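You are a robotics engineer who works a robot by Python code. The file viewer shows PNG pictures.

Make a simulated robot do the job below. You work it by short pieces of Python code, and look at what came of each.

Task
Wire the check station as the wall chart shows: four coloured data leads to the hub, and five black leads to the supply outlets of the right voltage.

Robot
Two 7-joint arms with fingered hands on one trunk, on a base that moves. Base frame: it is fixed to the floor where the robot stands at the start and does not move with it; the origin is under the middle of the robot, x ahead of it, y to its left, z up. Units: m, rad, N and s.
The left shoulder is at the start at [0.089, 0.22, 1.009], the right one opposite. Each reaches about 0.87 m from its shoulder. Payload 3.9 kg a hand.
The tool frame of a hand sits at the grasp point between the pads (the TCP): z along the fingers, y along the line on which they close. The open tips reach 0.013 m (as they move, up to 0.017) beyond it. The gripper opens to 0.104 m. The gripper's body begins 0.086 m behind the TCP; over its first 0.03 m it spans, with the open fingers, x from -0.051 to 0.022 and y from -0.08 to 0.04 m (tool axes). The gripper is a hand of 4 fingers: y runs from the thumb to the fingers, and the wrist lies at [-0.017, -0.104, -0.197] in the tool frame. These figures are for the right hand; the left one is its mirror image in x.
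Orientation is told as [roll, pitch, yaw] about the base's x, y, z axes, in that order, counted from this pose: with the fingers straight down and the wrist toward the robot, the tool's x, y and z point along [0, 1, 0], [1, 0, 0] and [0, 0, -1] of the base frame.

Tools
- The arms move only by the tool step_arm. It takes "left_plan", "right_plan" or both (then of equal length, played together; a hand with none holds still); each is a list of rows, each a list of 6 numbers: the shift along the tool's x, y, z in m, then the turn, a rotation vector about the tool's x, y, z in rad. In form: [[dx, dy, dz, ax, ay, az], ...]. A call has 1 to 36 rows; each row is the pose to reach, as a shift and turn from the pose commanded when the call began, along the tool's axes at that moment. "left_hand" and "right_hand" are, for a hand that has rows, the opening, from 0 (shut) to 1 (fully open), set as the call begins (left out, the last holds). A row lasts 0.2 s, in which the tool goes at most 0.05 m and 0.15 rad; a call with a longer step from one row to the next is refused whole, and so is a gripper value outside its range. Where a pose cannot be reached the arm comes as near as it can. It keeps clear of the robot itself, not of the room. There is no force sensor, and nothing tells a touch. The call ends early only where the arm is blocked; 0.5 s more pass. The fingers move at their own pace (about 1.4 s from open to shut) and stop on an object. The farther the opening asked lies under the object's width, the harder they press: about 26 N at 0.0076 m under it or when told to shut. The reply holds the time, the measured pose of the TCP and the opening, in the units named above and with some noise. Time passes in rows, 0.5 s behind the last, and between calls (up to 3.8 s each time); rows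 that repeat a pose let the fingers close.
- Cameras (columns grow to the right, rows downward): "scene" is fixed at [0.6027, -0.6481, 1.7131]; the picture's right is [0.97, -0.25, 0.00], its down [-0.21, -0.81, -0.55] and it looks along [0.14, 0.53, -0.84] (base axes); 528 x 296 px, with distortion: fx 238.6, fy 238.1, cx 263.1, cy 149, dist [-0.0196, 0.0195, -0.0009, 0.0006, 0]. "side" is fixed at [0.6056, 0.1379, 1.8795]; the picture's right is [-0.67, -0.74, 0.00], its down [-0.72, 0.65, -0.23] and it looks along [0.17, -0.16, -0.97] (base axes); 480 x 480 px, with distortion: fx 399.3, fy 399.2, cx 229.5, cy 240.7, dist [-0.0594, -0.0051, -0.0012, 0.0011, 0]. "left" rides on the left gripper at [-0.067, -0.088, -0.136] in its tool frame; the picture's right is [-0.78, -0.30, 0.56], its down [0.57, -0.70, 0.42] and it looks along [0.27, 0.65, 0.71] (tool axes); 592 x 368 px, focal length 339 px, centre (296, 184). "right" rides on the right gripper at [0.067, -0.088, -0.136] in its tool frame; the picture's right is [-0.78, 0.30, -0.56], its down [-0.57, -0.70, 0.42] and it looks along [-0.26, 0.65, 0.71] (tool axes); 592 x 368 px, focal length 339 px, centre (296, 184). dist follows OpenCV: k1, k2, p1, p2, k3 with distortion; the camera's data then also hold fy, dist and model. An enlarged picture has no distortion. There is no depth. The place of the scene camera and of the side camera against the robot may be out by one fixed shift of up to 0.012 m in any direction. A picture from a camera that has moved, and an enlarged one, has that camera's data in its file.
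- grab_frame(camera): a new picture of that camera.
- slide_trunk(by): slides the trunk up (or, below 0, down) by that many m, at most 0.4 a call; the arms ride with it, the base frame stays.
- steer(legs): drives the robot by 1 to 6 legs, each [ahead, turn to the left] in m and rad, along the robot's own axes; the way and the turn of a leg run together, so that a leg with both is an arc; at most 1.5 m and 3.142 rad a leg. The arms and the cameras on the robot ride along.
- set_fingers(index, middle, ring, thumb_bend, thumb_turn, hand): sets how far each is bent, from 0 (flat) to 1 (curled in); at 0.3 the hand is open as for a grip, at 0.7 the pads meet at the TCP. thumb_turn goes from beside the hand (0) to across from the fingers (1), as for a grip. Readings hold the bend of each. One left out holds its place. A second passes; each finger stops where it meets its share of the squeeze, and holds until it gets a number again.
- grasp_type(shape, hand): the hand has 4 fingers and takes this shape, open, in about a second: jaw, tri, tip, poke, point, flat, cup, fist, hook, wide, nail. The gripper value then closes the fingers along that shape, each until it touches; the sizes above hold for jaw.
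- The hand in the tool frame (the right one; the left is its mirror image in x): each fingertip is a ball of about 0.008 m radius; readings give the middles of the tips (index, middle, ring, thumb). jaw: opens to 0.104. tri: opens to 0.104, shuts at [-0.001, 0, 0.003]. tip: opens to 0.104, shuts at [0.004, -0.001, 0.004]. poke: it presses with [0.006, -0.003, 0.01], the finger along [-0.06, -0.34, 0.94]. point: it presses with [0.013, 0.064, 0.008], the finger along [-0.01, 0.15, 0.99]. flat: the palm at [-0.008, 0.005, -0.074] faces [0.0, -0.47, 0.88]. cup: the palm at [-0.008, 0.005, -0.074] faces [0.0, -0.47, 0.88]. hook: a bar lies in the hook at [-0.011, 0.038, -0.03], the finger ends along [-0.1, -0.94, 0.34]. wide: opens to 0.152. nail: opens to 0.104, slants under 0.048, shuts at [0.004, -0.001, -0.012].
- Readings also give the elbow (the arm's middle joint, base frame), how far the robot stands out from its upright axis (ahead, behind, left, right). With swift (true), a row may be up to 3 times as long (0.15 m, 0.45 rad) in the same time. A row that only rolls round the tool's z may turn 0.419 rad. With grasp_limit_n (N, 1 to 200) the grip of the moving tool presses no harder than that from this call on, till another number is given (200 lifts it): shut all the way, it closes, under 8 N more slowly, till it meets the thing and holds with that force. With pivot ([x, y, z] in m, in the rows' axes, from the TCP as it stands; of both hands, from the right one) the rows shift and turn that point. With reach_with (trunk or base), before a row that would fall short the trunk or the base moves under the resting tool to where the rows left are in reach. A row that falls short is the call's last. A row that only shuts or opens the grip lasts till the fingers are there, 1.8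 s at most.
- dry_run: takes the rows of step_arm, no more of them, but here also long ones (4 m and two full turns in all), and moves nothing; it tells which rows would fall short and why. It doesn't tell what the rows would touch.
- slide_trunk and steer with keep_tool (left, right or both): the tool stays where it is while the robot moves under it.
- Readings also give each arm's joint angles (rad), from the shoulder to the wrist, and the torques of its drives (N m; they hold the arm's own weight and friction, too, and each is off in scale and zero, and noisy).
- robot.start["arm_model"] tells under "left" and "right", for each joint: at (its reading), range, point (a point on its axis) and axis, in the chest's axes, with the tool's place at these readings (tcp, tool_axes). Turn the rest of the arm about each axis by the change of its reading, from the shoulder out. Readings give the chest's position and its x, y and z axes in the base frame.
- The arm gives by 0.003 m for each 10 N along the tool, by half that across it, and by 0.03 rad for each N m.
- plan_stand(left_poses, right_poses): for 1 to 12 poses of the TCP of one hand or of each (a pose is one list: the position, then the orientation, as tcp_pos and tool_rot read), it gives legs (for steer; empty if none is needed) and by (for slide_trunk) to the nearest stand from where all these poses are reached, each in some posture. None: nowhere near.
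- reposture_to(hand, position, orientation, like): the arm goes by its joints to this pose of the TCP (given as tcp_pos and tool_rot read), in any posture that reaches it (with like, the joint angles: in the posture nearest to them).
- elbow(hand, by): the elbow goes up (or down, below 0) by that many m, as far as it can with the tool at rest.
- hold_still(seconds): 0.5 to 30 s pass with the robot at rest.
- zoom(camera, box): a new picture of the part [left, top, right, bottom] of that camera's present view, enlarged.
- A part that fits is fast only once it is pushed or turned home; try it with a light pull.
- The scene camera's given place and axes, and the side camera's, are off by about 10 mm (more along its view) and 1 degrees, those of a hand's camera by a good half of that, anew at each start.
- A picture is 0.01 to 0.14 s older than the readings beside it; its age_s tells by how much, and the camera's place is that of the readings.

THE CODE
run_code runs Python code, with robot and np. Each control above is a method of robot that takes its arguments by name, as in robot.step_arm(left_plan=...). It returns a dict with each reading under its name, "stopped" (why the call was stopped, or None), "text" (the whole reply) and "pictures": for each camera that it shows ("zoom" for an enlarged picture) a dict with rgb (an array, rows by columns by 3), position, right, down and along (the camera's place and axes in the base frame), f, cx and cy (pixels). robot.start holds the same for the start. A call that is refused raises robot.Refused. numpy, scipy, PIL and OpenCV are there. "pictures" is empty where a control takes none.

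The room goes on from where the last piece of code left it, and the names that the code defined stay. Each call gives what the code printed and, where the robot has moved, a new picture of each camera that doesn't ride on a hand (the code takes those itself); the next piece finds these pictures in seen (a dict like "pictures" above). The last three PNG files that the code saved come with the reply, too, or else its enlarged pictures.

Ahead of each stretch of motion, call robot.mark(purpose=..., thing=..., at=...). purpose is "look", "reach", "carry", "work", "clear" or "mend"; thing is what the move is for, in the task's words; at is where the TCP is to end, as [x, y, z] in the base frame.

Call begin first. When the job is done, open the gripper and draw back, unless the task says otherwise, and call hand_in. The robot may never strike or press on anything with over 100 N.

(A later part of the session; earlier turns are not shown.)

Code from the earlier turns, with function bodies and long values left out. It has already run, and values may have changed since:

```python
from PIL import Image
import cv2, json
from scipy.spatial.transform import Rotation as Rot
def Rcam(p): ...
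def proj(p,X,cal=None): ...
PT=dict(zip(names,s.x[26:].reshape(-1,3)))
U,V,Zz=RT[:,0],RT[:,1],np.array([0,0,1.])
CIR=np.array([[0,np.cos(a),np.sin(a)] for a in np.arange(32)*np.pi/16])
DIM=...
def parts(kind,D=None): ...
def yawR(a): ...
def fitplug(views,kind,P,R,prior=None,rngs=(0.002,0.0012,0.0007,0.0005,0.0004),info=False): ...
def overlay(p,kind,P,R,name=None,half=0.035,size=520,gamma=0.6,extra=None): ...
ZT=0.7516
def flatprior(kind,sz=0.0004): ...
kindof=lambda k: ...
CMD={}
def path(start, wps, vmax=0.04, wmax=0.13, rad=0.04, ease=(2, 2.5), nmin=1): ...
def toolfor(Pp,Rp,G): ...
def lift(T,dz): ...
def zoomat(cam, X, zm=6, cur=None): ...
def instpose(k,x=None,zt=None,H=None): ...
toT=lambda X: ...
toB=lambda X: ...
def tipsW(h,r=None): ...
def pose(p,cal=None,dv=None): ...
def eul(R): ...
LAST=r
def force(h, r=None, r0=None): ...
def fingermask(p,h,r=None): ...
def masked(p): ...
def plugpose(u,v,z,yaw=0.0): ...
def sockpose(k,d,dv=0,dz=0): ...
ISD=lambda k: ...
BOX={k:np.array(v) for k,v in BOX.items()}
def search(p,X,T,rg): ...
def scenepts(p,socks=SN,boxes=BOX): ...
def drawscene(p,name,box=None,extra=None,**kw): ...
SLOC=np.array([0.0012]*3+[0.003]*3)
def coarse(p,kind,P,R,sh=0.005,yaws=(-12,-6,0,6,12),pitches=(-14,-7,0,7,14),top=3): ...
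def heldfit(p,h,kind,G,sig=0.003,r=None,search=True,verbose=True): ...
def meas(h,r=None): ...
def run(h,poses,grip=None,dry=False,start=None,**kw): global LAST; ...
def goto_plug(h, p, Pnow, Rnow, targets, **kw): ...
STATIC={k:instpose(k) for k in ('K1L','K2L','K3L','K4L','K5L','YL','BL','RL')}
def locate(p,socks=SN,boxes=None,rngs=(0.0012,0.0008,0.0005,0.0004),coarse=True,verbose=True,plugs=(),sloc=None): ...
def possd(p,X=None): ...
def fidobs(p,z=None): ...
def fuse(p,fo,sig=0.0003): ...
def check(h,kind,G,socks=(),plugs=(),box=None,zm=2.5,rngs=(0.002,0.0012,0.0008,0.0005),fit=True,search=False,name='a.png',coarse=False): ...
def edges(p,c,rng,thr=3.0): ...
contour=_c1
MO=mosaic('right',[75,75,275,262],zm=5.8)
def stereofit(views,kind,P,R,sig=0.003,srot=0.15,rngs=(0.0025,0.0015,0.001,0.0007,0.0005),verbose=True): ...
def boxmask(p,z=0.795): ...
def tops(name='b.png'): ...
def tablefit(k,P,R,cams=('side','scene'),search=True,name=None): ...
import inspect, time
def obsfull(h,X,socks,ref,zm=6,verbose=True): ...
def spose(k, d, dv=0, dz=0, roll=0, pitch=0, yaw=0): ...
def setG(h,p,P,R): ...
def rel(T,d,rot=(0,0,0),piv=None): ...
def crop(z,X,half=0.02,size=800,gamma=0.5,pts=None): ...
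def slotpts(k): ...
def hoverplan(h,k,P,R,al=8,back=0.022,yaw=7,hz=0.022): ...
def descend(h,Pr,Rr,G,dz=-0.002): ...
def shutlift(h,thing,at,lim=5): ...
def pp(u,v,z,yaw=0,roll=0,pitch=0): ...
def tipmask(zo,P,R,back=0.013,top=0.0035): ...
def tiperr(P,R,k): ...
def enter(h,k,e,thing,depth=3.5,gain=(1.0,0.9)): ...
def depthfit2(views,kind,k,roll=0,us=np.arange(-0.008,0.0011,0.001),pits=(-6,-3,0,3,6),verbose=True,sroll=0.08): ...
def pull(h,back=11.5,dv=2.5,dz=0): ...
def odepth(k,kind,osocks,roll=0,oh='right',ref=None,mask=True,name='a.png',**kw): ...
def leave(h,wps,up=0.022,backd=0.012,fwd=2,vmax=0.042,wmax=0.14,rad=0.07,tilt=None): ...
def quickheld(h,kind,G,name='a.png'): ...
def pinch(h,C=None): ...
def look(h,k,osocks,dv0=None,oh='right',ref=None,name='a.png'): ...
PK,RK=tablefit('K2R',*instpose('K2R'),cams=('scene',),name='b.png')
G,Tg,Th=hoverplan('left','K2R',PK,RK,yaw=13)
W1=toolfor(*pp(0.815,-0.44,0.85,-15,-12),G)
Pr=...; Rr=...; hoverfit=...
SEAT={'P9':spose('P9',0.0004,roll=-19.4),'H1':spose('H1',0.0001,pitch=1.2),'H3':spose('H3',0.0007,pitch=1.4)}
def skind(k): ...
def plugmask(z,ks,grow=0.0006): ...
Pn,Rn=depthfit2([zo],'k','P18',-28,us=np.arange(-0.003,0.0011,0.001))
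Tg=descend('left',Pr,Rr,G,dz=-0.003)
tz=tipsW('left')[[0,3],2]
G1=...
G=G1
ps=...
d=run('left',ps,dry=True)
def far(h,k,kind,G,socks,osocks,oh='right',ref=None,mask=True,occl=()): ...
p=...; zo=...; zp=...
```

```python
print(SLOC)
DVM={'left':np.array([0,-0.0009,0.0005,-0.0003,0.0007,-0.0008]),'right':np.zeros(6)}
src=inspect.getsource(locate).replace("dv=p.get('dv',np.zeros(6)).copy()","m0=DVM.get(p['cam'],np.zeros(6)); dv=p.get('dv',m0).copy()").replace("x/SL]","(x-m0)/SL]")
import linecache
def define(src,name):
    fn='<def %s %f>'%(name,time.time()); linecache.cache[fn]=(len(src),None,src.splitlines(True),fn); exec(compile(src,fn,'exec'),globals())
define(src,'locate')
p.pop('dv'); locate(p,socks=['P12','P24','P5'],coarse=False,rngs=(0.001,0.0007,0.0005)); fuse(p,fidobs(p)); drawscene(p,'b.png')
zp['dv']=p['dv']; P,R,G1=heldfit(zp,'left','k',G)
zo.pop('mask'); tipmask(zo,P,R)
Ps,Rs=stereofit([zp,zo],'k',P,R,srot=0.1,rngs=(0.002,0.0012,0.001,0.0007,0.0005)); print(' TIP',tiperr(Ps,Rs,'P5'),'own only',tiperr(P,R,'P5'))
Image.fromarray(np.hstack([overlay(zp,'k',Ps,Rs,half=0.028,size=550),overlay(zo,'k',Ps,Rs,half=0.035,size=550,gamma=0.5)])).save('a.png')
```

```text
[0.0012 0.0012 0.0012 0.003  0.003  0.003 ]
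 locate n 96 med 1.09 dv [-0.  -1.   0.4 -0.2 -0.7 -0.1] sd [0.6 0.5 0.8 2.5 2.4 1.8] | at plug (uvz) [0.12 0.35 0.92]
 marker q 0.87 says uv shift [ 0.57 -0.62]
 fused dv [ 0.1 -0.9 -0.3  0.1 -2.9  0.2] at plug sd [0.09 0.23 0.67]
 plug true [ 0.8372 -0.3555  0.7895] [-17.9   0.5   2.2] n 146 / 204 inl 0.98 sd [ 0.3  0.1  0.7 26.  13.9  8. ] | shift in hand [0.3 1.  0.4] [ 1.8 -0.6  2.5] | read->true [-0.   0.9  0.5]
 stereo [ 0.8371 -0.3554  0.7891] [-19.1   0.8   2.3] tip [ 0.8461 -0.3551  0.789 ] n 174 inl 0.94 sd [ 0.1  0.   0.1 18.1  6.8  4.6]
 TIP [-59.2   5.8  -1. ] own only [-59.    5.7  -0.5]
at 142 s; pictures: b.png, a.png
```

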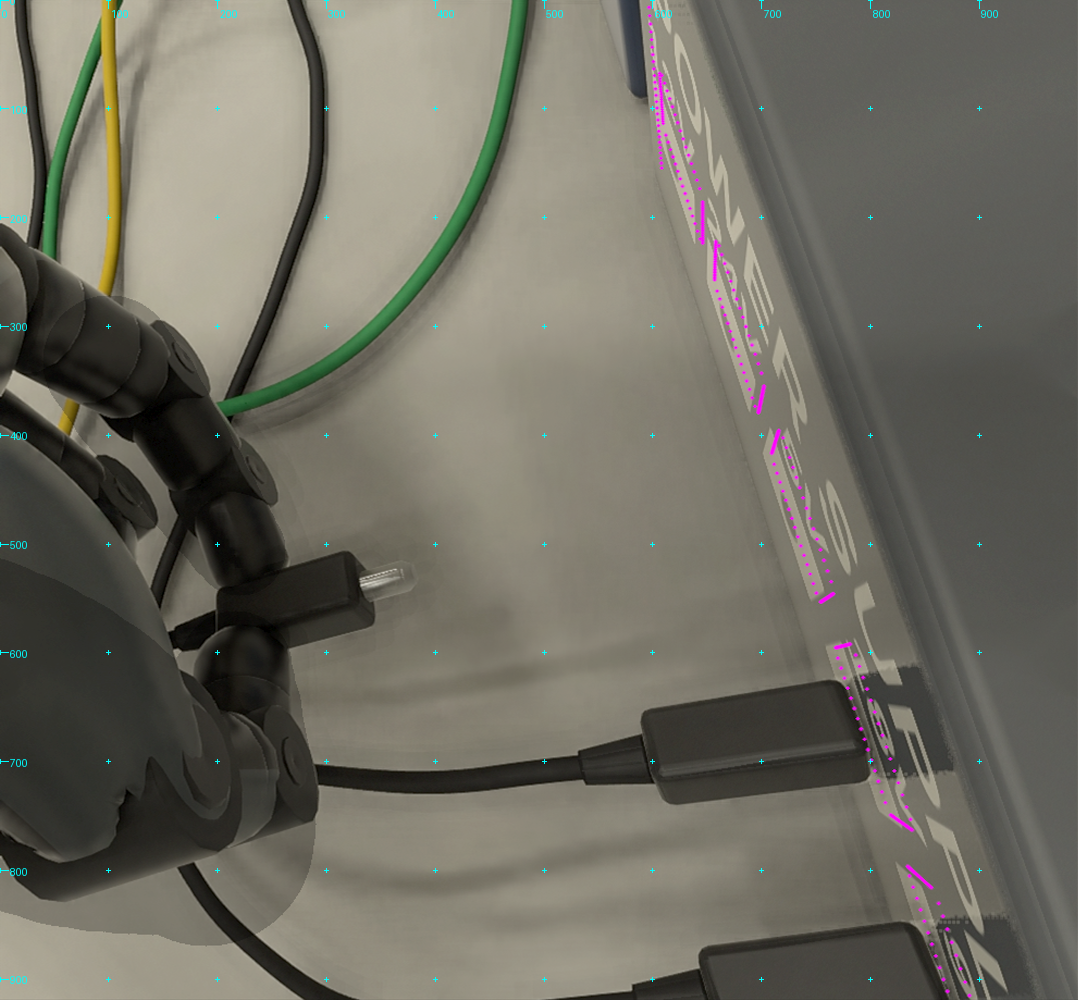

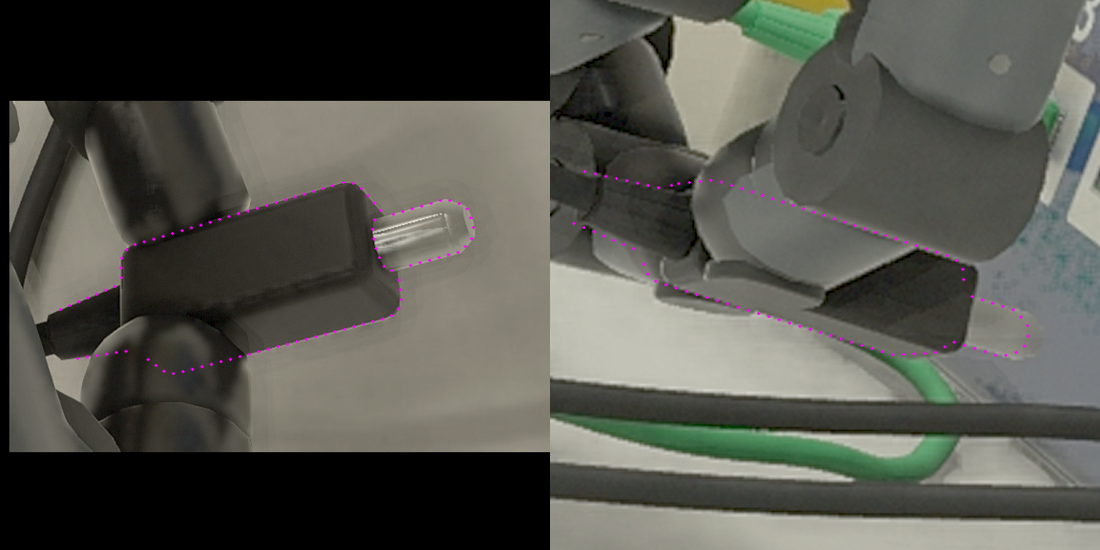

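```python
def addstatic(k):
    n=('K_' if skind(k)=='k' else 'D_')+k; STATIC[n]=SEAT[k]; return n
for k in SEAT: addstatic(k)
def locscore(p,socks,plugs):
    X,T,W=scenepts(p,socks,BOX); e,n,ok,sc=search(p,X,T,0.0004); r=((proj(p,toB(X[ok]))-e[ok])*n[ok]).sum(1); s=np.exp(-(r/0.8)**2).sum()
    for k in plugs:
        c,s_=contour(p,kindof(k),*STATIC[k]); e2,ok2=edges(p,c,max(2,0.0005*s_)); r=((c[ok2,4:6]-e2[ok2])*c[ok2,6:8]).sum(1); s+=np.exp(-(r/1.5)**2).sum()
    return s
def locate2(p,socks=(),plugs=(),dus=(-0.002,0,0.002),dvs=(0,)):
    best=None; Rc=Rcam(p)
    for du in dus:
      for dv_ in dvs:
        p['dv']=DVM[p['cam']]+np.r_[Rc.T@(U*du+V*dv_),0,0,0]
        locate(p,socks=list(socks),coarse=False,rngs=(0.0012,0.0008,0.0005),plugs=list(plugs),verbose=False); s=locscore(p,list(socks),plugs)
        if best is None or s>best[0]: best=(s,p['dv'].copy(),p['cov'].copy())
    p['dv'],p['cov']=best[1],best[2]; print(' locate2 score %.0f dv'%best[0],np.round(p['dv']*1e3,1),'sd at plug',np.round(possd(p)*1e3,2))
locate2(p,['P12','P24','P5'],['K_P18','K_P9']); fuse(p,fidobs(p)); drawscene(p,'b.png')
zp['dv']=p['dv']; P,R,G1=heldfit(zp,'left','k',G)
zo.pop('mask'); tipmask(zo,P,R)
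Ps,Rs=stereofit([zp,zo],'k',P,R,srot=0.1,rngs=(0.002,0.0012,0.001,0.0007,0.0005)); print(' TIP',tiperr(Ps,Rs,'P5'),'own only',tiperr(P,R,'P5'))
Image.fromarray(np.hstack([overlay(zp,'k',Ps,Rs,half=0.028,size=550),overlay(zo,'k',Ps,Rs,half=0.035,size=550,gamma=0.5)])).save('a.png')
```

```text
 locate2 score 259 dv [ 1.  -0.4 -0.2  0.6  0.1 -2. ] sd at plug [0.03 0.06 0.27]
 marker q 0.88 says uv shift [-0.33  0.35]
 fused dv [ 0.8 -0.5 -0.  -0.2  1.3 -1.8] at plug sd [0.03 0.05 0.26]
 plug true [ 0.8384 -0.3561  0.7887] [-17.9   0.2   2.3] n 144 / 203 inl 0.99 sd [ 0.3  0.1  0.8 26.5 14.2  8.2] | shift in hand [0.3 1.  0.5] [ 1.8 -0.7  2.5] | read->true [ 1.1  0.3 -0.3]
 stereo [ 0.8385 -0.3562  0.7892] [-17.2  -0.4   2.2] tip [ 0.8475 -0.3558  0.7893] n 194 inl 0.96 sd [ 0.   0.   0.1 16.6  6.3  4.1]
 TIP [-57.7   5.   -0.7] own only [-57.9   5.1  -1.3]
at 142 s; pictures: b.png, a.png
```

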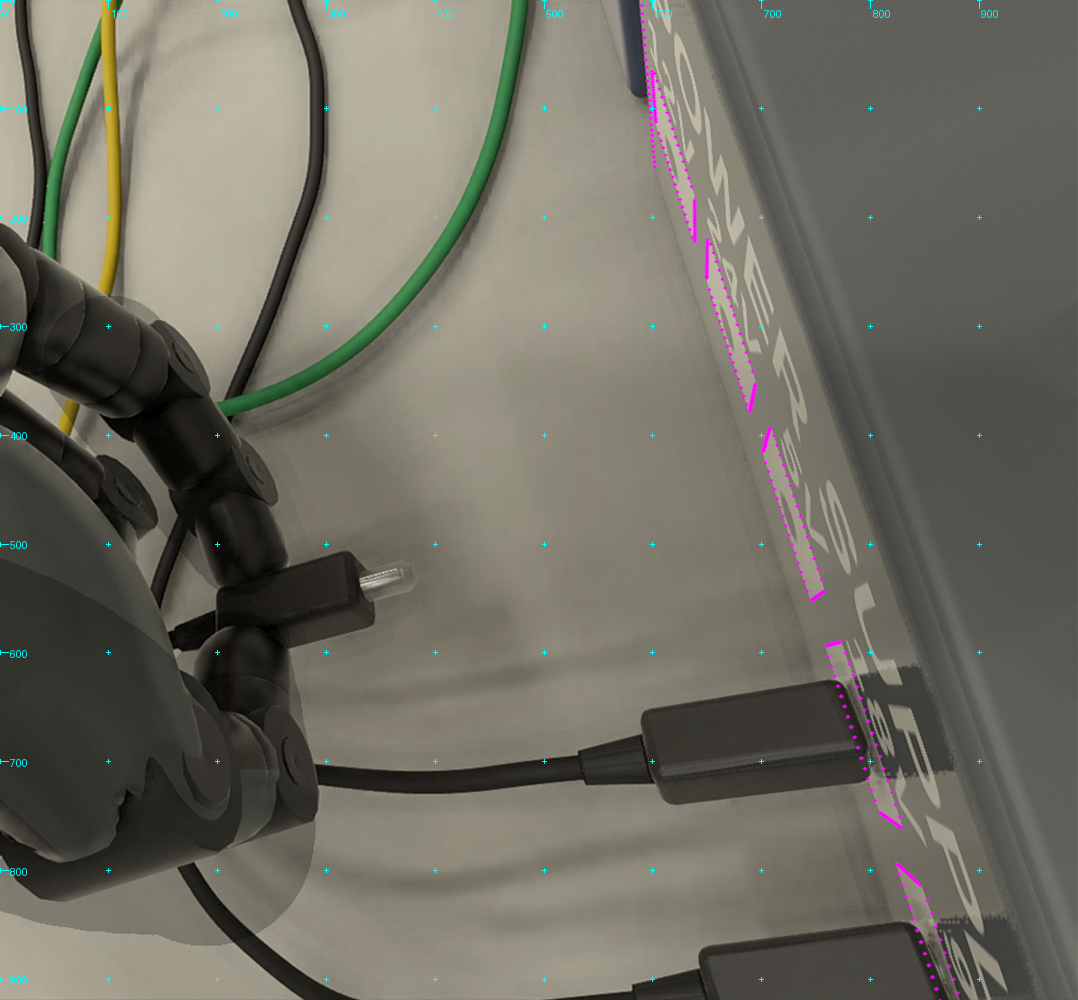

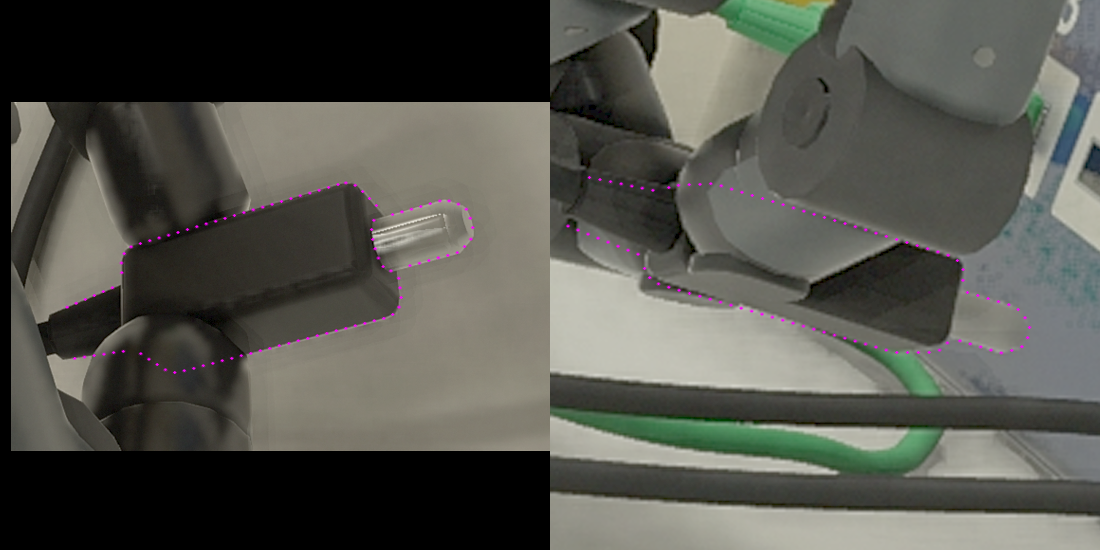

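```python
src=inspect.getsource(check).replace("locate(p,socks=list(socks),coarse=coarse,rngs=rngs,plugs=plugs)","locate2(p,socks,plugs)"); define(src,'check')
def near(h,k,kind,G,osocks,plugs=(),socks=(),oh='right',ref=None,mask=True,name='a.png',srot=0.05,rngs=(0.002,0.0012,0.001,0.0007,0.0005),occl=()):
    p,zp,P,R,_=check(h,kind,G,socks=list(socks),plugs=list(plugs),fit=False,name=None); boxmask(zp)
    zo=obsfull(oh,PT[k]-0.008*U,osocks,ref or MO)
    if mask: tipmask(zo,P,R,top=0.006)
    plugmask(zo,occl)
    Ps,Rs=stereofit([zp,zo],kind,P,R,srot=srot,sig=0.002,rngs=rngs); print(' TIP',tiperr(Ps,Rs,k),' by hand',tiperr(P,R,k))
    Image.fromarray(np.hstack([overlay(zp,kind,Ps,Rs,half=0.028,size=550),overlay(zo,kind,Ps,Rs,half=0.03,size=550,gamma=0.5,extra=slotpts(k))])).save(name)
    return p,zp,zo,Ps,Rs
G=setG('left',p,Ps,Rs); print(G[0])
tg=goto_plug('left',p,Ps,Rs,[spose('P5',0.04,roll=-19),spose('P5',0.013,roll=-19,dz=0.0005)])
r=run('left',path(meas('left'),tg,vmax=0.018,ease=(1.5,3)))
p,zp,zo,Ps,Rs=near('left','P5','k',G,['P9','DD'],plugs=['K_P18','K_P9'],occl=['P18','P9'])
drawscene(p,'b.png')
```

```text
[-0.0235 -0.0093 -0.0059]
[left] rows 6 stopped None t 143.8 err(uvz) mm [ 0.5 -2.7  0.9] rot mrad [-4.  3.  3.] w 0.0062 q [ 0.29  0.9  -0.36  1.39  0.78 -1.67  2.5 ]
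 locate2 score 92 dv [ 0.7 -1.3  0.2 -0.5 -0.5 -1.6] sd at plug [0.36 0.16 0.83]
 marker q 0.89 says uv shift [-0.68  0.95]
 fused dv [ 0.6 -1.5  1.2 -3.2  0.8 -0.7] at plug sd [0.27 0.14 0.5 ]
 plug (held as before) [ 0.8923 -0.3628  0.7903] [-19.4   0.3   0.2]
 observer shift px [3 6] q 2.30/0.41 n 99 med 0.27
 stereo [ 0.8923 -0.3628  0.7907] [-18.9  -0.5   0.3] tip [ 0.9013 -0.3627  0.7908] n 68 inl 0.99 sd [ 0.1  0.1  0.1 22.6 11.   7.2]
 TIP [-3.9 -1.9  0.8]  by hand [-4.  -1.9  0.3]
at 144 s; pictures: scene, side, a.png, b.png
```

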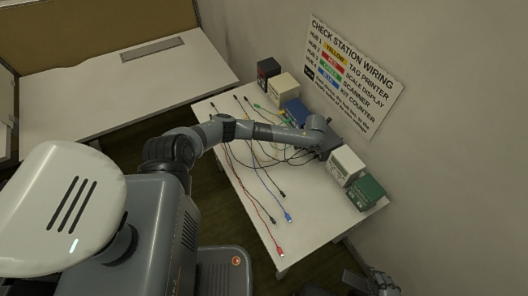

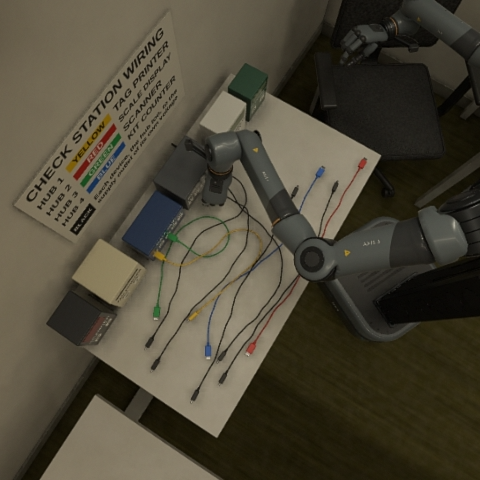

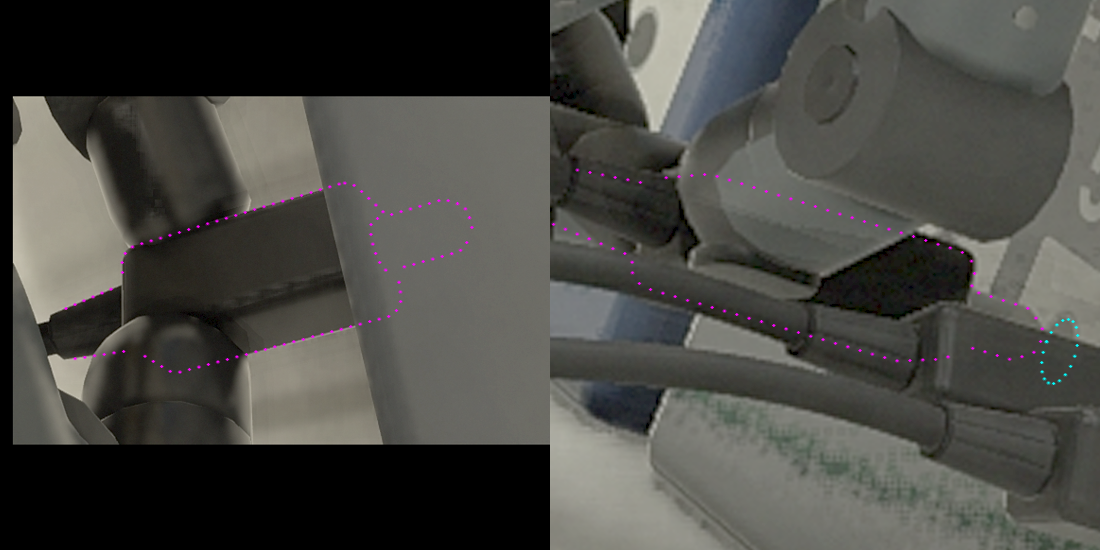

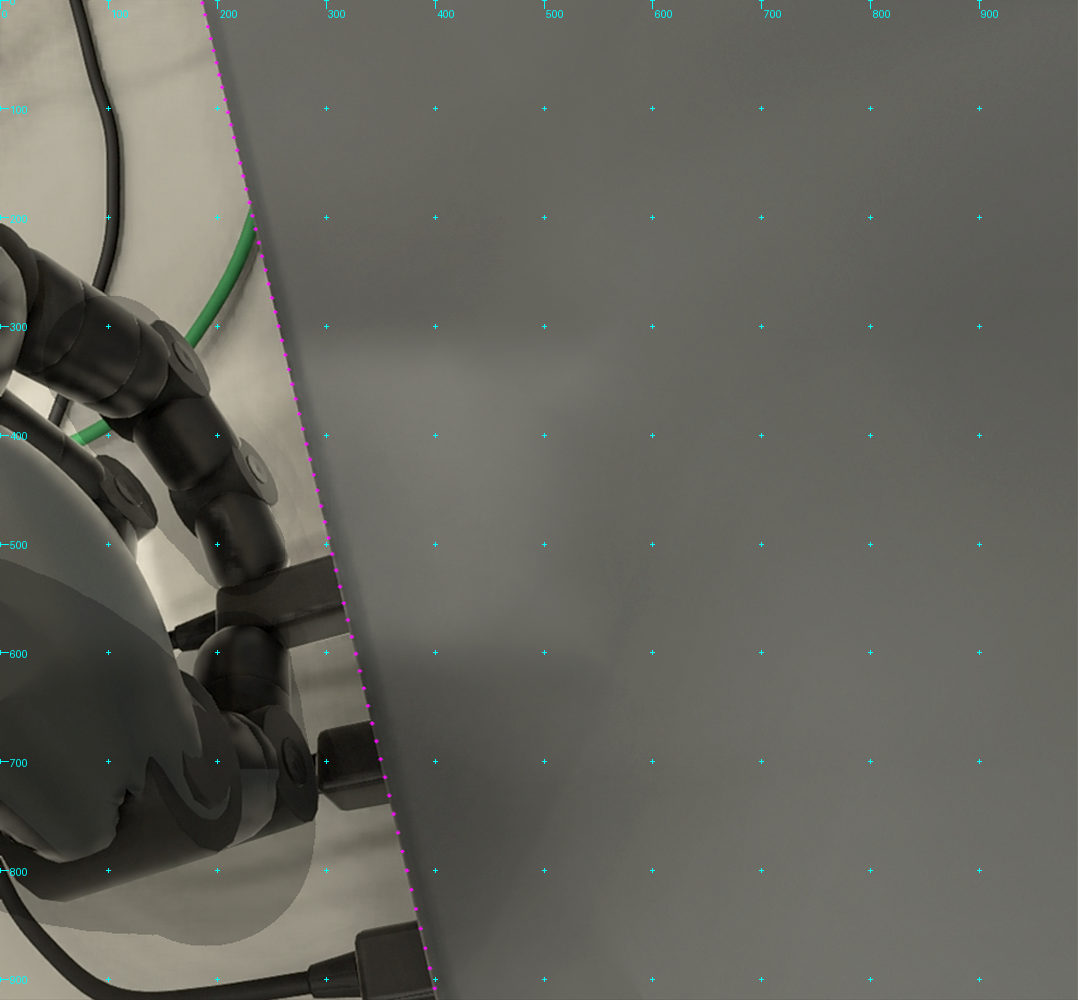

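```python
G=setG('left',p,Ps,Rs); r0=LAST
r=enter('left','P5',np.array([-3.9,-1.6,0.8]),'black lead into the 5 V outlet',gain=(1,1)); print(force('left',r,r0))
p,zp,zo,Ps,Rs=near('left','P5','k',G,['P9','DD'],plugs=['K_P18','K_P9'],occl=['P18','P9'])
```

```text
[left] rows 4 stopped None t 144.8 err(uvz) mm [-1.2 -4.   0.1] rot mrad [-4.  2.  7.] w 0.0058 q [ 0.32  0.89 -0.36  1.35  0.78 -1.66  2.49]
[ 2.6 -0.3  0.6]
 locate2 score 66 dv [ 0.6 -1.6  0.5  0.2  0.9 -0.8] sd at plug [0.46 0.23 1.  ]
 marker q 0.89 says uv shift [-0.25  0.89]
 fused dv [ 0.5 -2.   1.  -2.4  1.7 -0. ] at plug sd [0.31 0.19 0.49]
 plug (held as before) [ 0.8983 -0.3618  0.7894] [-19.   -0.7   0.4]
 observer shift px [3 6] q 2.24/0.40 n 94 med 0.29
 stereo [ 0.8977 -0.3616  0.7895] [-19.   -1.3   1.1] tip [ 0.9067 -0.3614  0.7898] n 26 inl 0.96 sd [ 0.2  0.3  0.3 46.9 16.9 15.1]
 TIP [ 1.4 -0.5 -0.2]  by hand [ 2.  -0.9 -0.4]
at 145 s; pictures: scene, side, a.png
```

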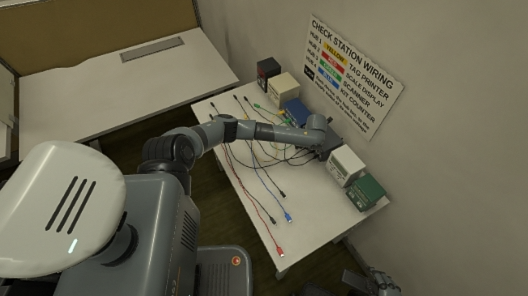

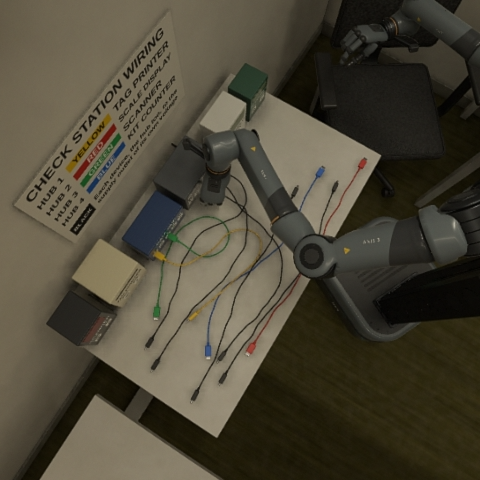

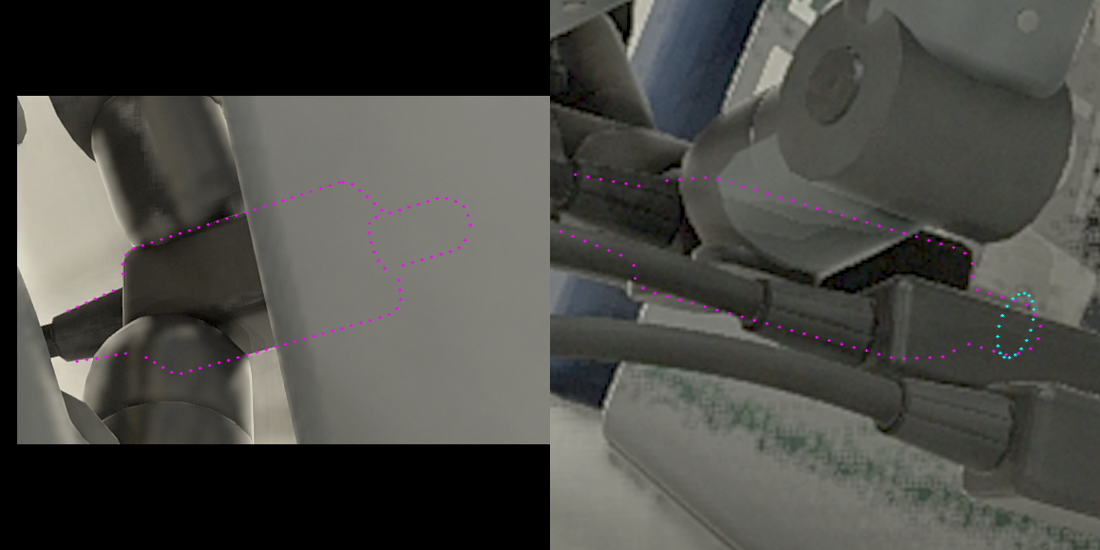

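```python
def press(h,du=17,dv=-3,dz=0.8,yaw=5,lim=26,fs=(0.06,0.28,0.54,0.79,1),pitch=0):
    C0=CMD[h]; piv=pinch(h)
    r=run(h,[rel(C0,[du*f,dv*max(0,(f-0.1)/0.9),dz*f],(0,pitch*f,yaw*min(1,f/0.8)),piv) for f in fs],start=C0,grip=0,grasp_limit_n=lim); print(' F',force(h,r,r0),'tips',toT(tipsW(h)[[0,3]])); return r
def gapview(k,osocks,roll,occl=(),oh='right',ref=None,name='b.png',h='left',us=np.arange(-0.007,0.0011,0.001),top=0.008):
    kind=skind(k); zo=obsfull(oh,PT[k]-0.008*U,osocks,ref or MO,verbose=False)
    tipmask(zo,*sockpose(k,0),back=0.014,top=top); plugmask(zo,occl)
    Pn,Rn=depthfit2([zo],kind,k,roll,us=us,pits=(-3,0,3),sroll=0.05)
    zp=zoomat(h,PT[k]-0.025*U,zm=4); zp['dv']=DVM[h]
    Image.fromarray(np.hstack([crop(zp,PT[k]-0.025*U,0.03,500),crop(zo,PT[k]-0.01*U,0.024,600,gamma=0.45,pts=np.vstack([contour(zo,kind,*spose(k,0.0004,roll=roll))[0][::2,4:6]]))[50:550]])).save(name)
    return zo,Pn,Rn
press('left',dv=-2.6)
zo,Pn,Rn=gapview('P5',['P9','DD'],-20,['P18','P9'])
```

```text
[left] rows 5 stopped None t 146.1 err(uvz) mm [-8.6 -0.8  0.6] rot mrad [-3. 12.  2.] w 0.0038 q [ 0.39  0.86 -0.38  1.24  0.78 -1.68  2.52]
 F [15.8 -1.3  1.6] tips [[ 0.8853 -0.3496  0.7894]
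 [ 0.8834 -0.3723  0.7986]]
 DEPTH P5 shoulder [-0.3  0.   0.1] [-20.2   0.3  -0. ] 10 0.9 [ 0.4  0.5  0.2 48.9 48.  42.4] score 0.39
at 146 s; pictures: scene, side, b.png
```

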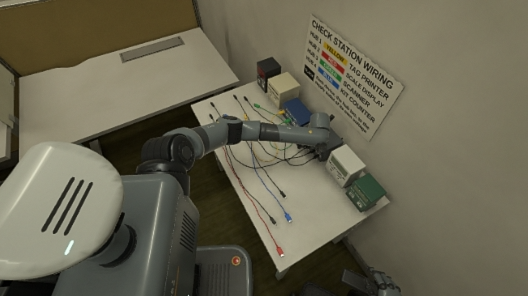

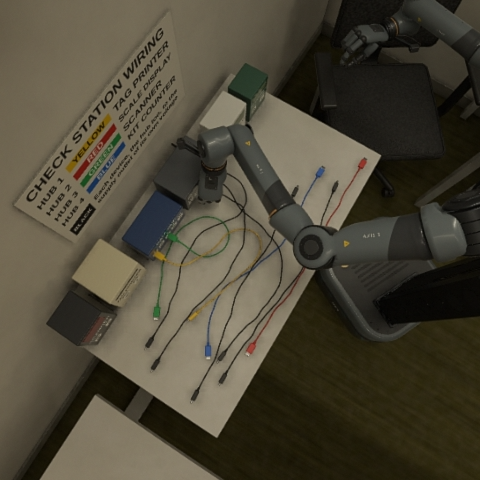

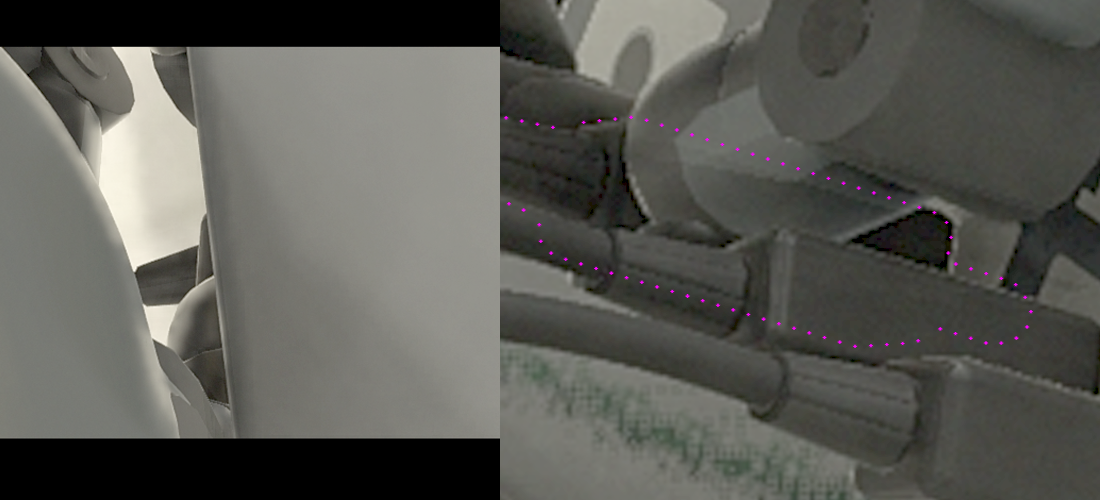

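```python
pull('left',back=13,dv=2.6,dz=-0.8)
zo,Pn,Rn=gapview('P5',['P9','DD'],-20,['P18','P9'])
PK,RK=tablefit('K5R',*plugpose(0.576,-0.588,ZT+0.0055,-82),name='a.png')
tops('c.png')
```

```text
[left] rows 3 stopped None t 147.2 err(uvz) mm [ 4.2 -4.1  0.7] rot mrad [-7.  4.  1.] w 0.0043 q [ 0.35  0.87 -0.35  1.3   0.78 -1.68  2.54]
 F [-6.6  1.   0.8]
 DEPTH P5 shoulder [-0.3  0.   0.2] [-20.3   0.3  -0. ] 15 1.0 [ 0.4  0.5  0.2 48.2 29.5 40.6] score 0.42
K5R on table [ 0.5755 -0.5867  0.7557] [ -0.1   0.1 -83.1] 142 / 170 inl 1.00
at 147 s; pictures: scene, side, b.png, a.png, c.png
```

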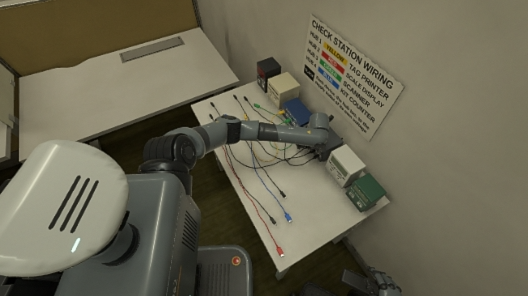

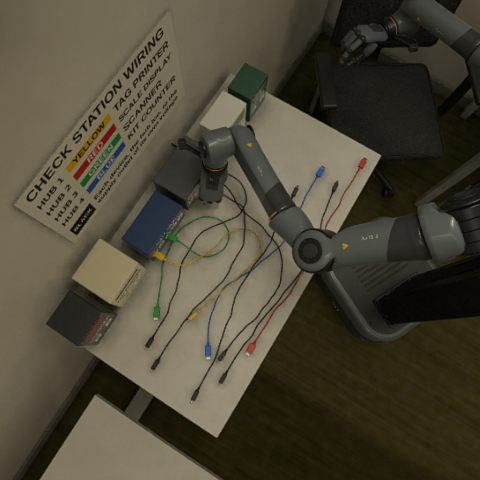

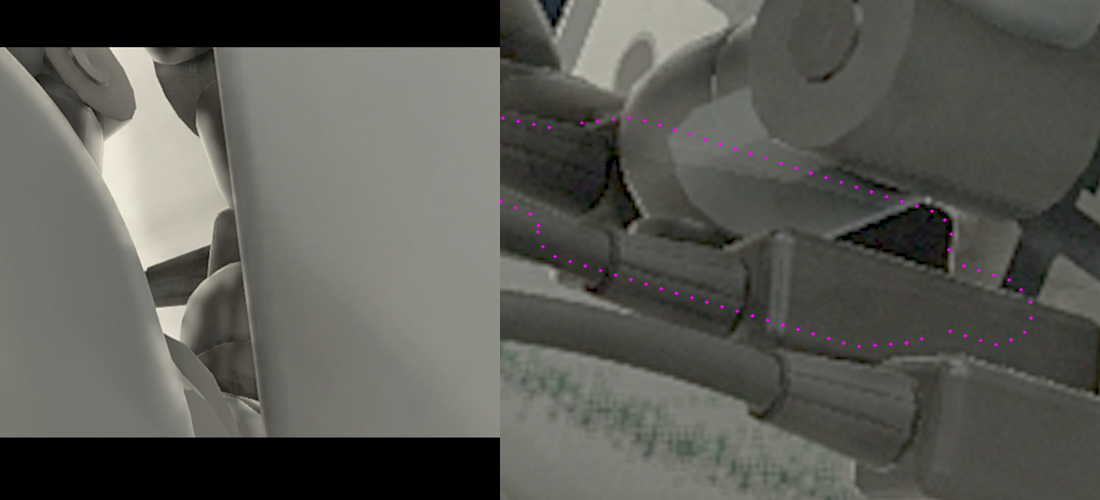

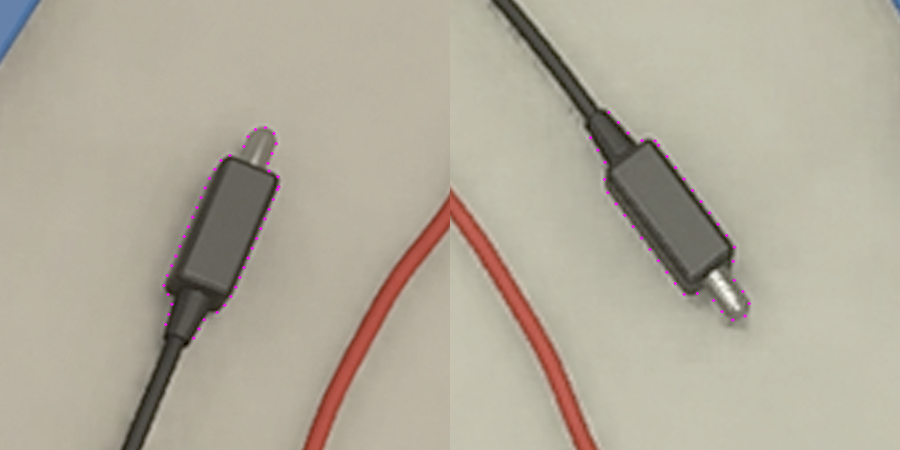

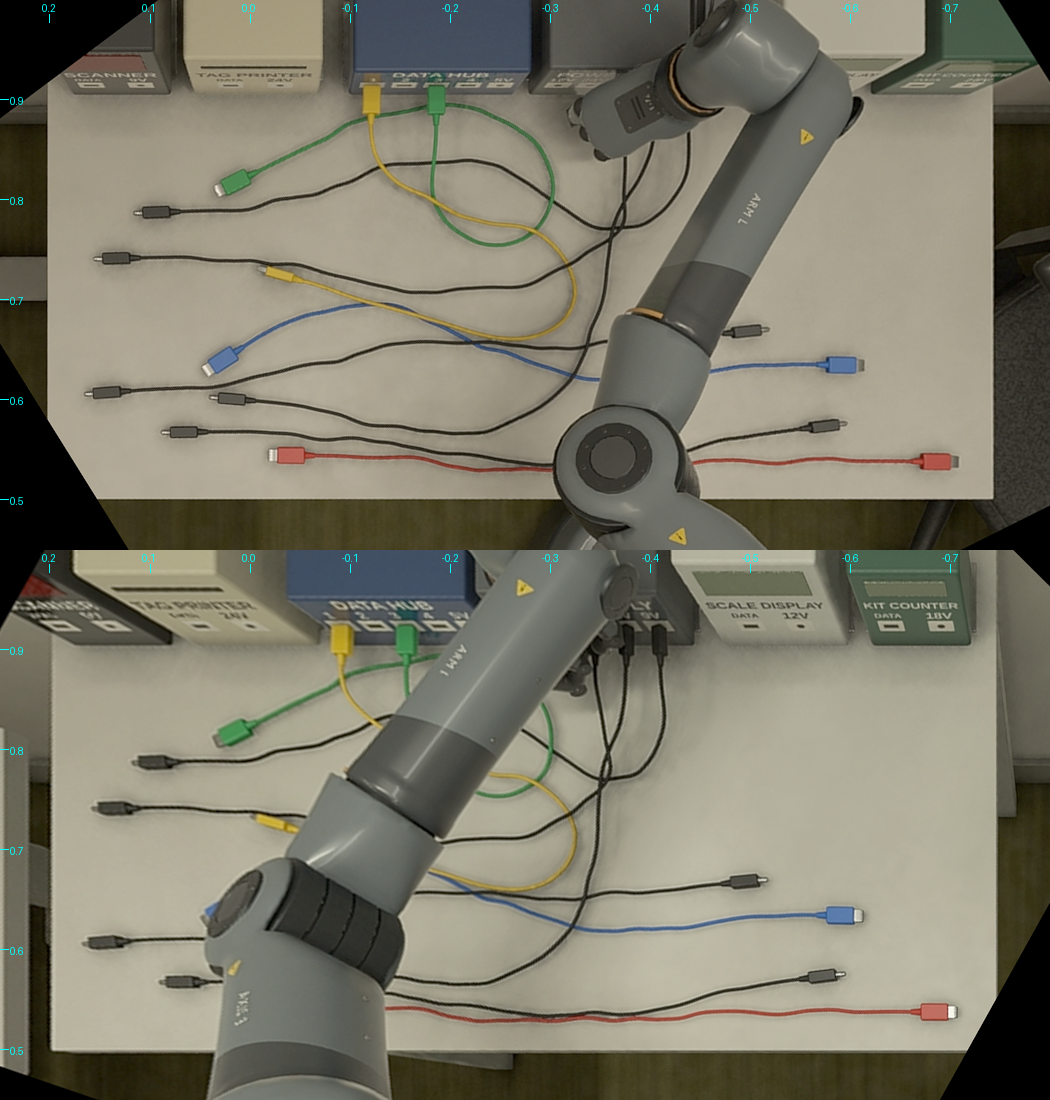

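```python
SEAT['P5']=spose('P5',0.0004,roll=-20); addstatic('P5')
def tiltG(G,roll):
    # hand rolled by 'roll' degrees about the plug's axis (the plug itself stays flat)
    Rr=Rot.from_euler('x',-roll,degrees=True).as_matrix(); return G[0]-G[1][:,2]*0.012*abs(np.sin(np.radians(roll))),G[1]@Rr
G,Tg,Th=hoverplan('left','K5R',PK,RK,yaw=13); G=tiltG(G,-3); Tg=toolfor(PK,RK,G); Th=lift(Tg,0.022)
W1=toolfor(*pp(0.80,-0.41,0.85,-15,-12),G)
ps=leave('left',[W1,lift(Th,0.025),Th],up=0.026)
d=run('left',ps,dry=True,start=CMD['left']); print(len(ps),d['text'][:300])
if d['text'].startswith('every'):
    robot.mark(purpose='reach',thing='black lead for the tag printer (24 V)',at=[float(x) for x in Tg[0]])
    r=run('left',ps,grip=0.22,start=CMD['left'])
    Pr,Rr=hoverfit('left','K5R',PK,RK)
    def restfit(k,osocks,roll,occl=(),oh='right',ref=None,name='b.png',us=np.arange(-0.004,0.0011,0.001)):
        zo=obsfull(oh,PT[k]-0.008*U,osocks,ref or MO,verbose=False); plugmask(zo,occl)
        Pn,Rn=depthfit2([zo],skind(k),k,roll,us=us,pits=(-3,0,3)); SEAT[k]=(Pn,Rn); addstatic(k)
        overlay(zo,skind(k),Pn,Rn,name,half=0.03,size=600,gamma=0.5); return zo
    zo=restfit('P5',['P12','P24','P9','DD'],-22,['P18','P9'])
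```

```text
18 every row is in reach
left fingertips at the last pose, as now bent (base frame): [[0.716, -0.395, 0.783], [0.696, -0.379, 0.827], [0.684, -0.363, 0.831], [0.694, -0.399, 0.786]]
[left] rows 18 stopped None t 151.3 err(uvz) mm [ 1.7 -4.5  1.6] rot mrad [1. 2. 2.] w 0.0233 q [ 0.01  1.   -1.15  2.3  -0.17 -1.55  2.18]
 as read [ 0.5755 -0.5867  0.7556] [  0.6  -0.1 -83. ] diff [-0. -0.  0.] 153 / 207 inl 0.99
 DEPTH P5 shoulder [-0.7 -0.   0.2] [-26.9   0.2   1. ] 60 1.0 [ 0.3  0.5  0.2 44.7 10.6 30.2] score 1.81
at 151 s; pictures: scene, side, a.png, b.png
```

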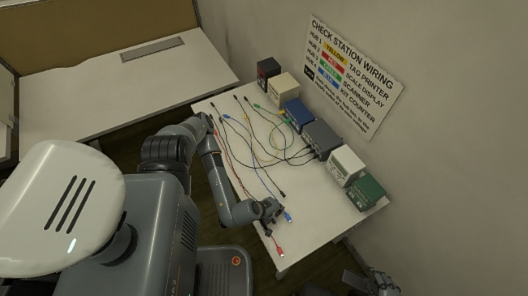

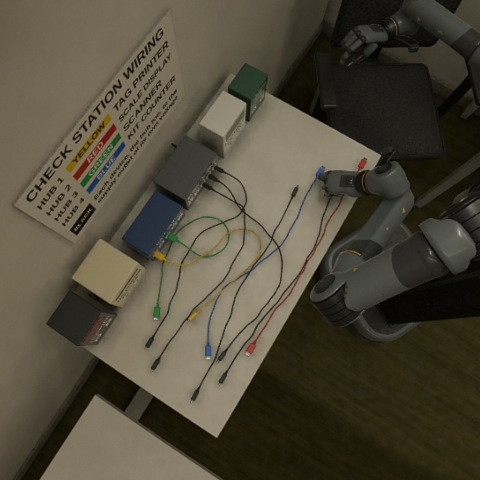

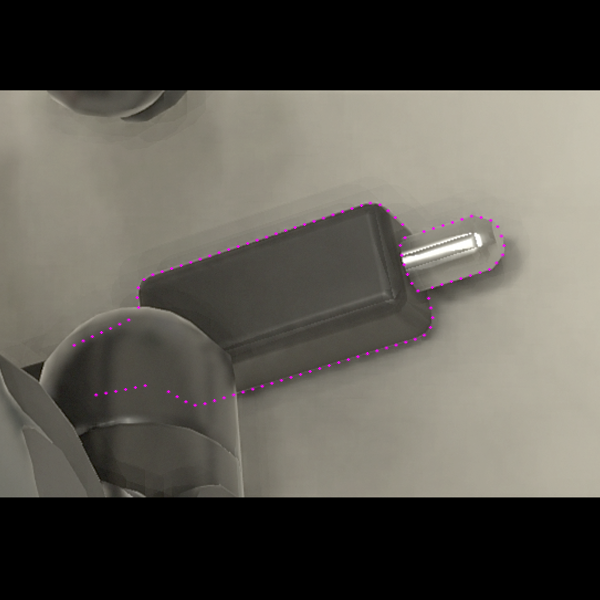

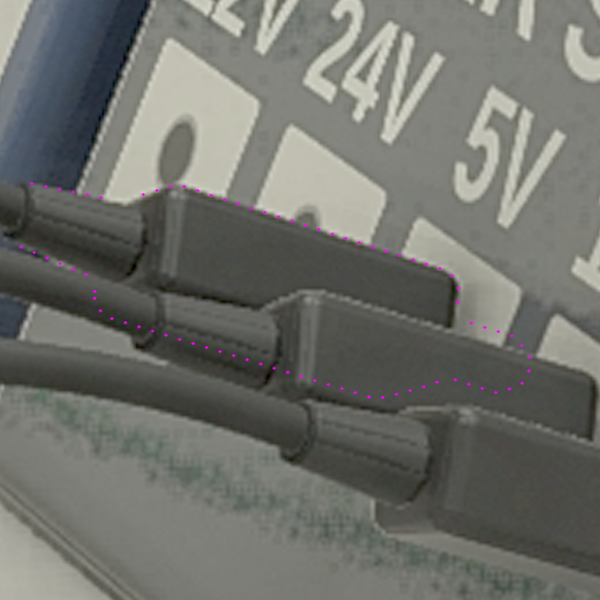

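```python
Tg=descend('left',Pr,Rr,G,dz=-0.003)
tz=tipsW('left')[[0,3],2]
if tz.min()<0.7605:
    shutlift('left','black lead for the tag printer (24 V)',toolfor(*sockpose('P24',0),G)[0])
    G1=quickheld('left','k',G)
```

```text
[left] rows 4 stopped None t 152.3 err(uvz) mm [-0.1 -1.7  2.1] rot mrad [-0.  3.  3.] w 0.0233 q [-0.    0.98 -1.17  2.22 -0.2  -1.49  2.19]
 F [ 0.5 -0.3 -2.7] tips [[ 0.5932 -0.5648  0.757 ]
 [ 0.5545 -0.5692  0.7625]]
[left] rows 1 stopped None t 153.8 err(uvz) mm [ 0.2 -1.3  1.8] rot mrad [0. 3. 4.] w 0.0081 q [-0.    0.98 -1.17  2.22 -0.2  -1.49  2.2 ]
[left] rows 5 stopped None t 155.2 err(uvz) mm [-0.5 -1.1  1.9] rot mrad [0. 5. 3.] w 0.0078 q [ 0.    1.03 -1.14  2.33 -0.16 -1.56  2.17]
 plug true [ 0.5726 -0.5868  0.7881] [ -3.2   0.1 -84.6] n 139 / 204 inl 0.96 sd [ 0.2  0.3  0.6 25.7 13.5  8. ] | shift in hand [-1.3 -2.4 -0.4] [-2.9  0.1 -1.8] | read->true [ 0. -0. -0.]
[-0.0223 -0.0083 -0.0043]
at 155 s; pictures: scene, side, a.png
```

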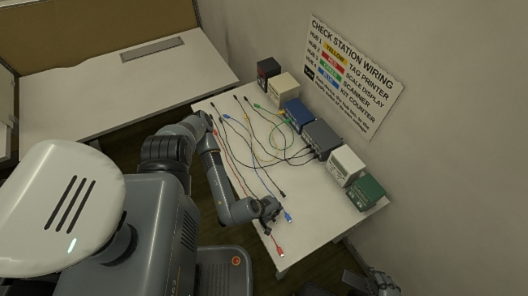

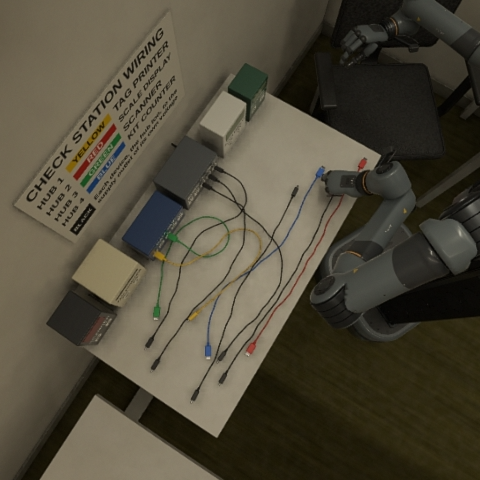

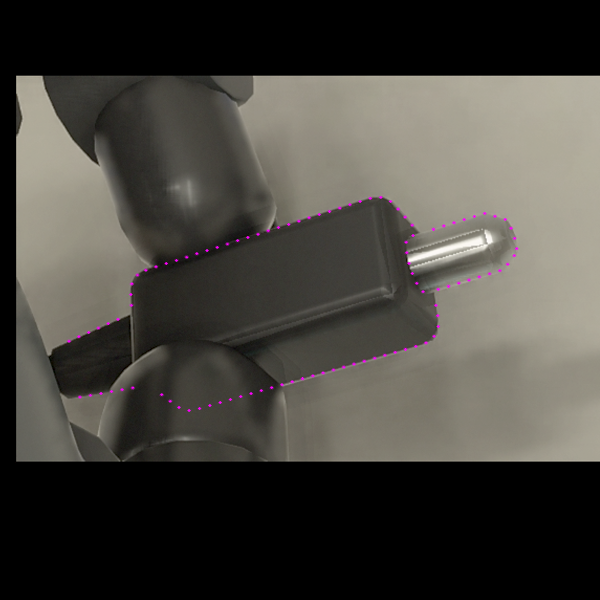

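```python
G=G1
ps=path(meas('left'),[toolfor(*pp(0.66,-0.53,0.825,-68,-5),G),toolfor(*pp(0.79,-0.365,0.835,-14,-17),G),toolfor(*pp(0.822,-0.332,0.808,-2,-20),G),toolfor(*spose('P24',0.068,roll=-20,dv=-0.002),G)],vmax=0.036,rad=0.06)
d=run('left',ps,dry=True); print(len(ps),d['text'][:100])
def far(h,k,kind,G,socks,osocks,oh='right',ref=None,mask=True,occl=(),plugs=()):
    p,zp,P,R,G1=check(h,kind,G,socks=socks,plugs=plugs,search=True,name=None)
    zo=obsfull(oh,(P+PT[k])/2,osocks,ref or MO)
    if mask: tipmask(zo,P,R)
    plugmask(zo,occl)
    Ps,Rs=stereofit([zp,zo],kind,P,R,srot=0.1,rngs=(0.002,0.0012,0.001,0.0007,0.0005)); print(' TIP',tiperr(Ps,Rs,k),'own only',tiperr(P,R,k))
    Image.fromarray(np.hstack([overlay(zp,kind,Ps,Rs,half=0.028,size=550),overlay(zo,kind,Ps,Rs,half=0.035,size=550,gamma=0.5)])).save('a.png')
    return p,zp,zo,Ps,Rs
if d['text'].startswith('every'):
    r=run('left',ps,grip=0,grasp_limit_n=16)
    p,zp,zo,Ps,Rs=far('left','P24','k',G,['H5','P12','P24'],['H5','P12','P24','P9'],occl=['P5','P18','P9'],plugs=['K_P5','K_P18']); tops('b.png'); drawscene(p,'c.png')
```

```text
15 every row is in reach
left fingertips at the last pose, as now bent (base frame): [[0.873, -0.088, 0
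[left] rows 15 stopped None t 158.6 err(uvz) mm [1.6 2.2 0.8] rot mrad [-5. -3.  1.] w 0.0054 q [ 0.03  1.06 -0.31  1.66  0.85 -1.58  2.59]
 locate2 score 402 dv [ 0.3 -1.1  0.4  1.3 -0.6 -0.1] sd at plug [0.03 0.06 0.21]
 marker q 0.87 says uv shift [-0.31  0.83]
 fused dv [ 0.  -1.5  0.6 -0.9  1.2  0.8] at plug sd [0.03 0.05 0.19]
 plug true [ 0.8392 -0.3283  0.791 ] [-20.4  -1.3   0.4] n 133 / 203 inl 0.95 sd [ 0.2  0.1  0.7 25.3 12.5  7.8] | shift in hand [-0.1 -0.3  0.5] [-0.  -1.1 -0.1] | read->true [ 0.4  1.3 -0.4]
 observer shift px [-5  6] q 2.81/0.58 n 216 med 0.24
 stereo [ 0.839  -0.3282  0.7906] [-21.5  -1.3   0.3] tip [ 0.848  -0.3282  0.7908] n 179 inl 0.94 sd [ 0.   0.   0.1 19.2  7.   5. ]
 TIP [-57.2   1.6   0.8] own only [-57.1   1.6   1.2]
at 159 s; pictures: scene, side, a.png, b.png, c.png
```

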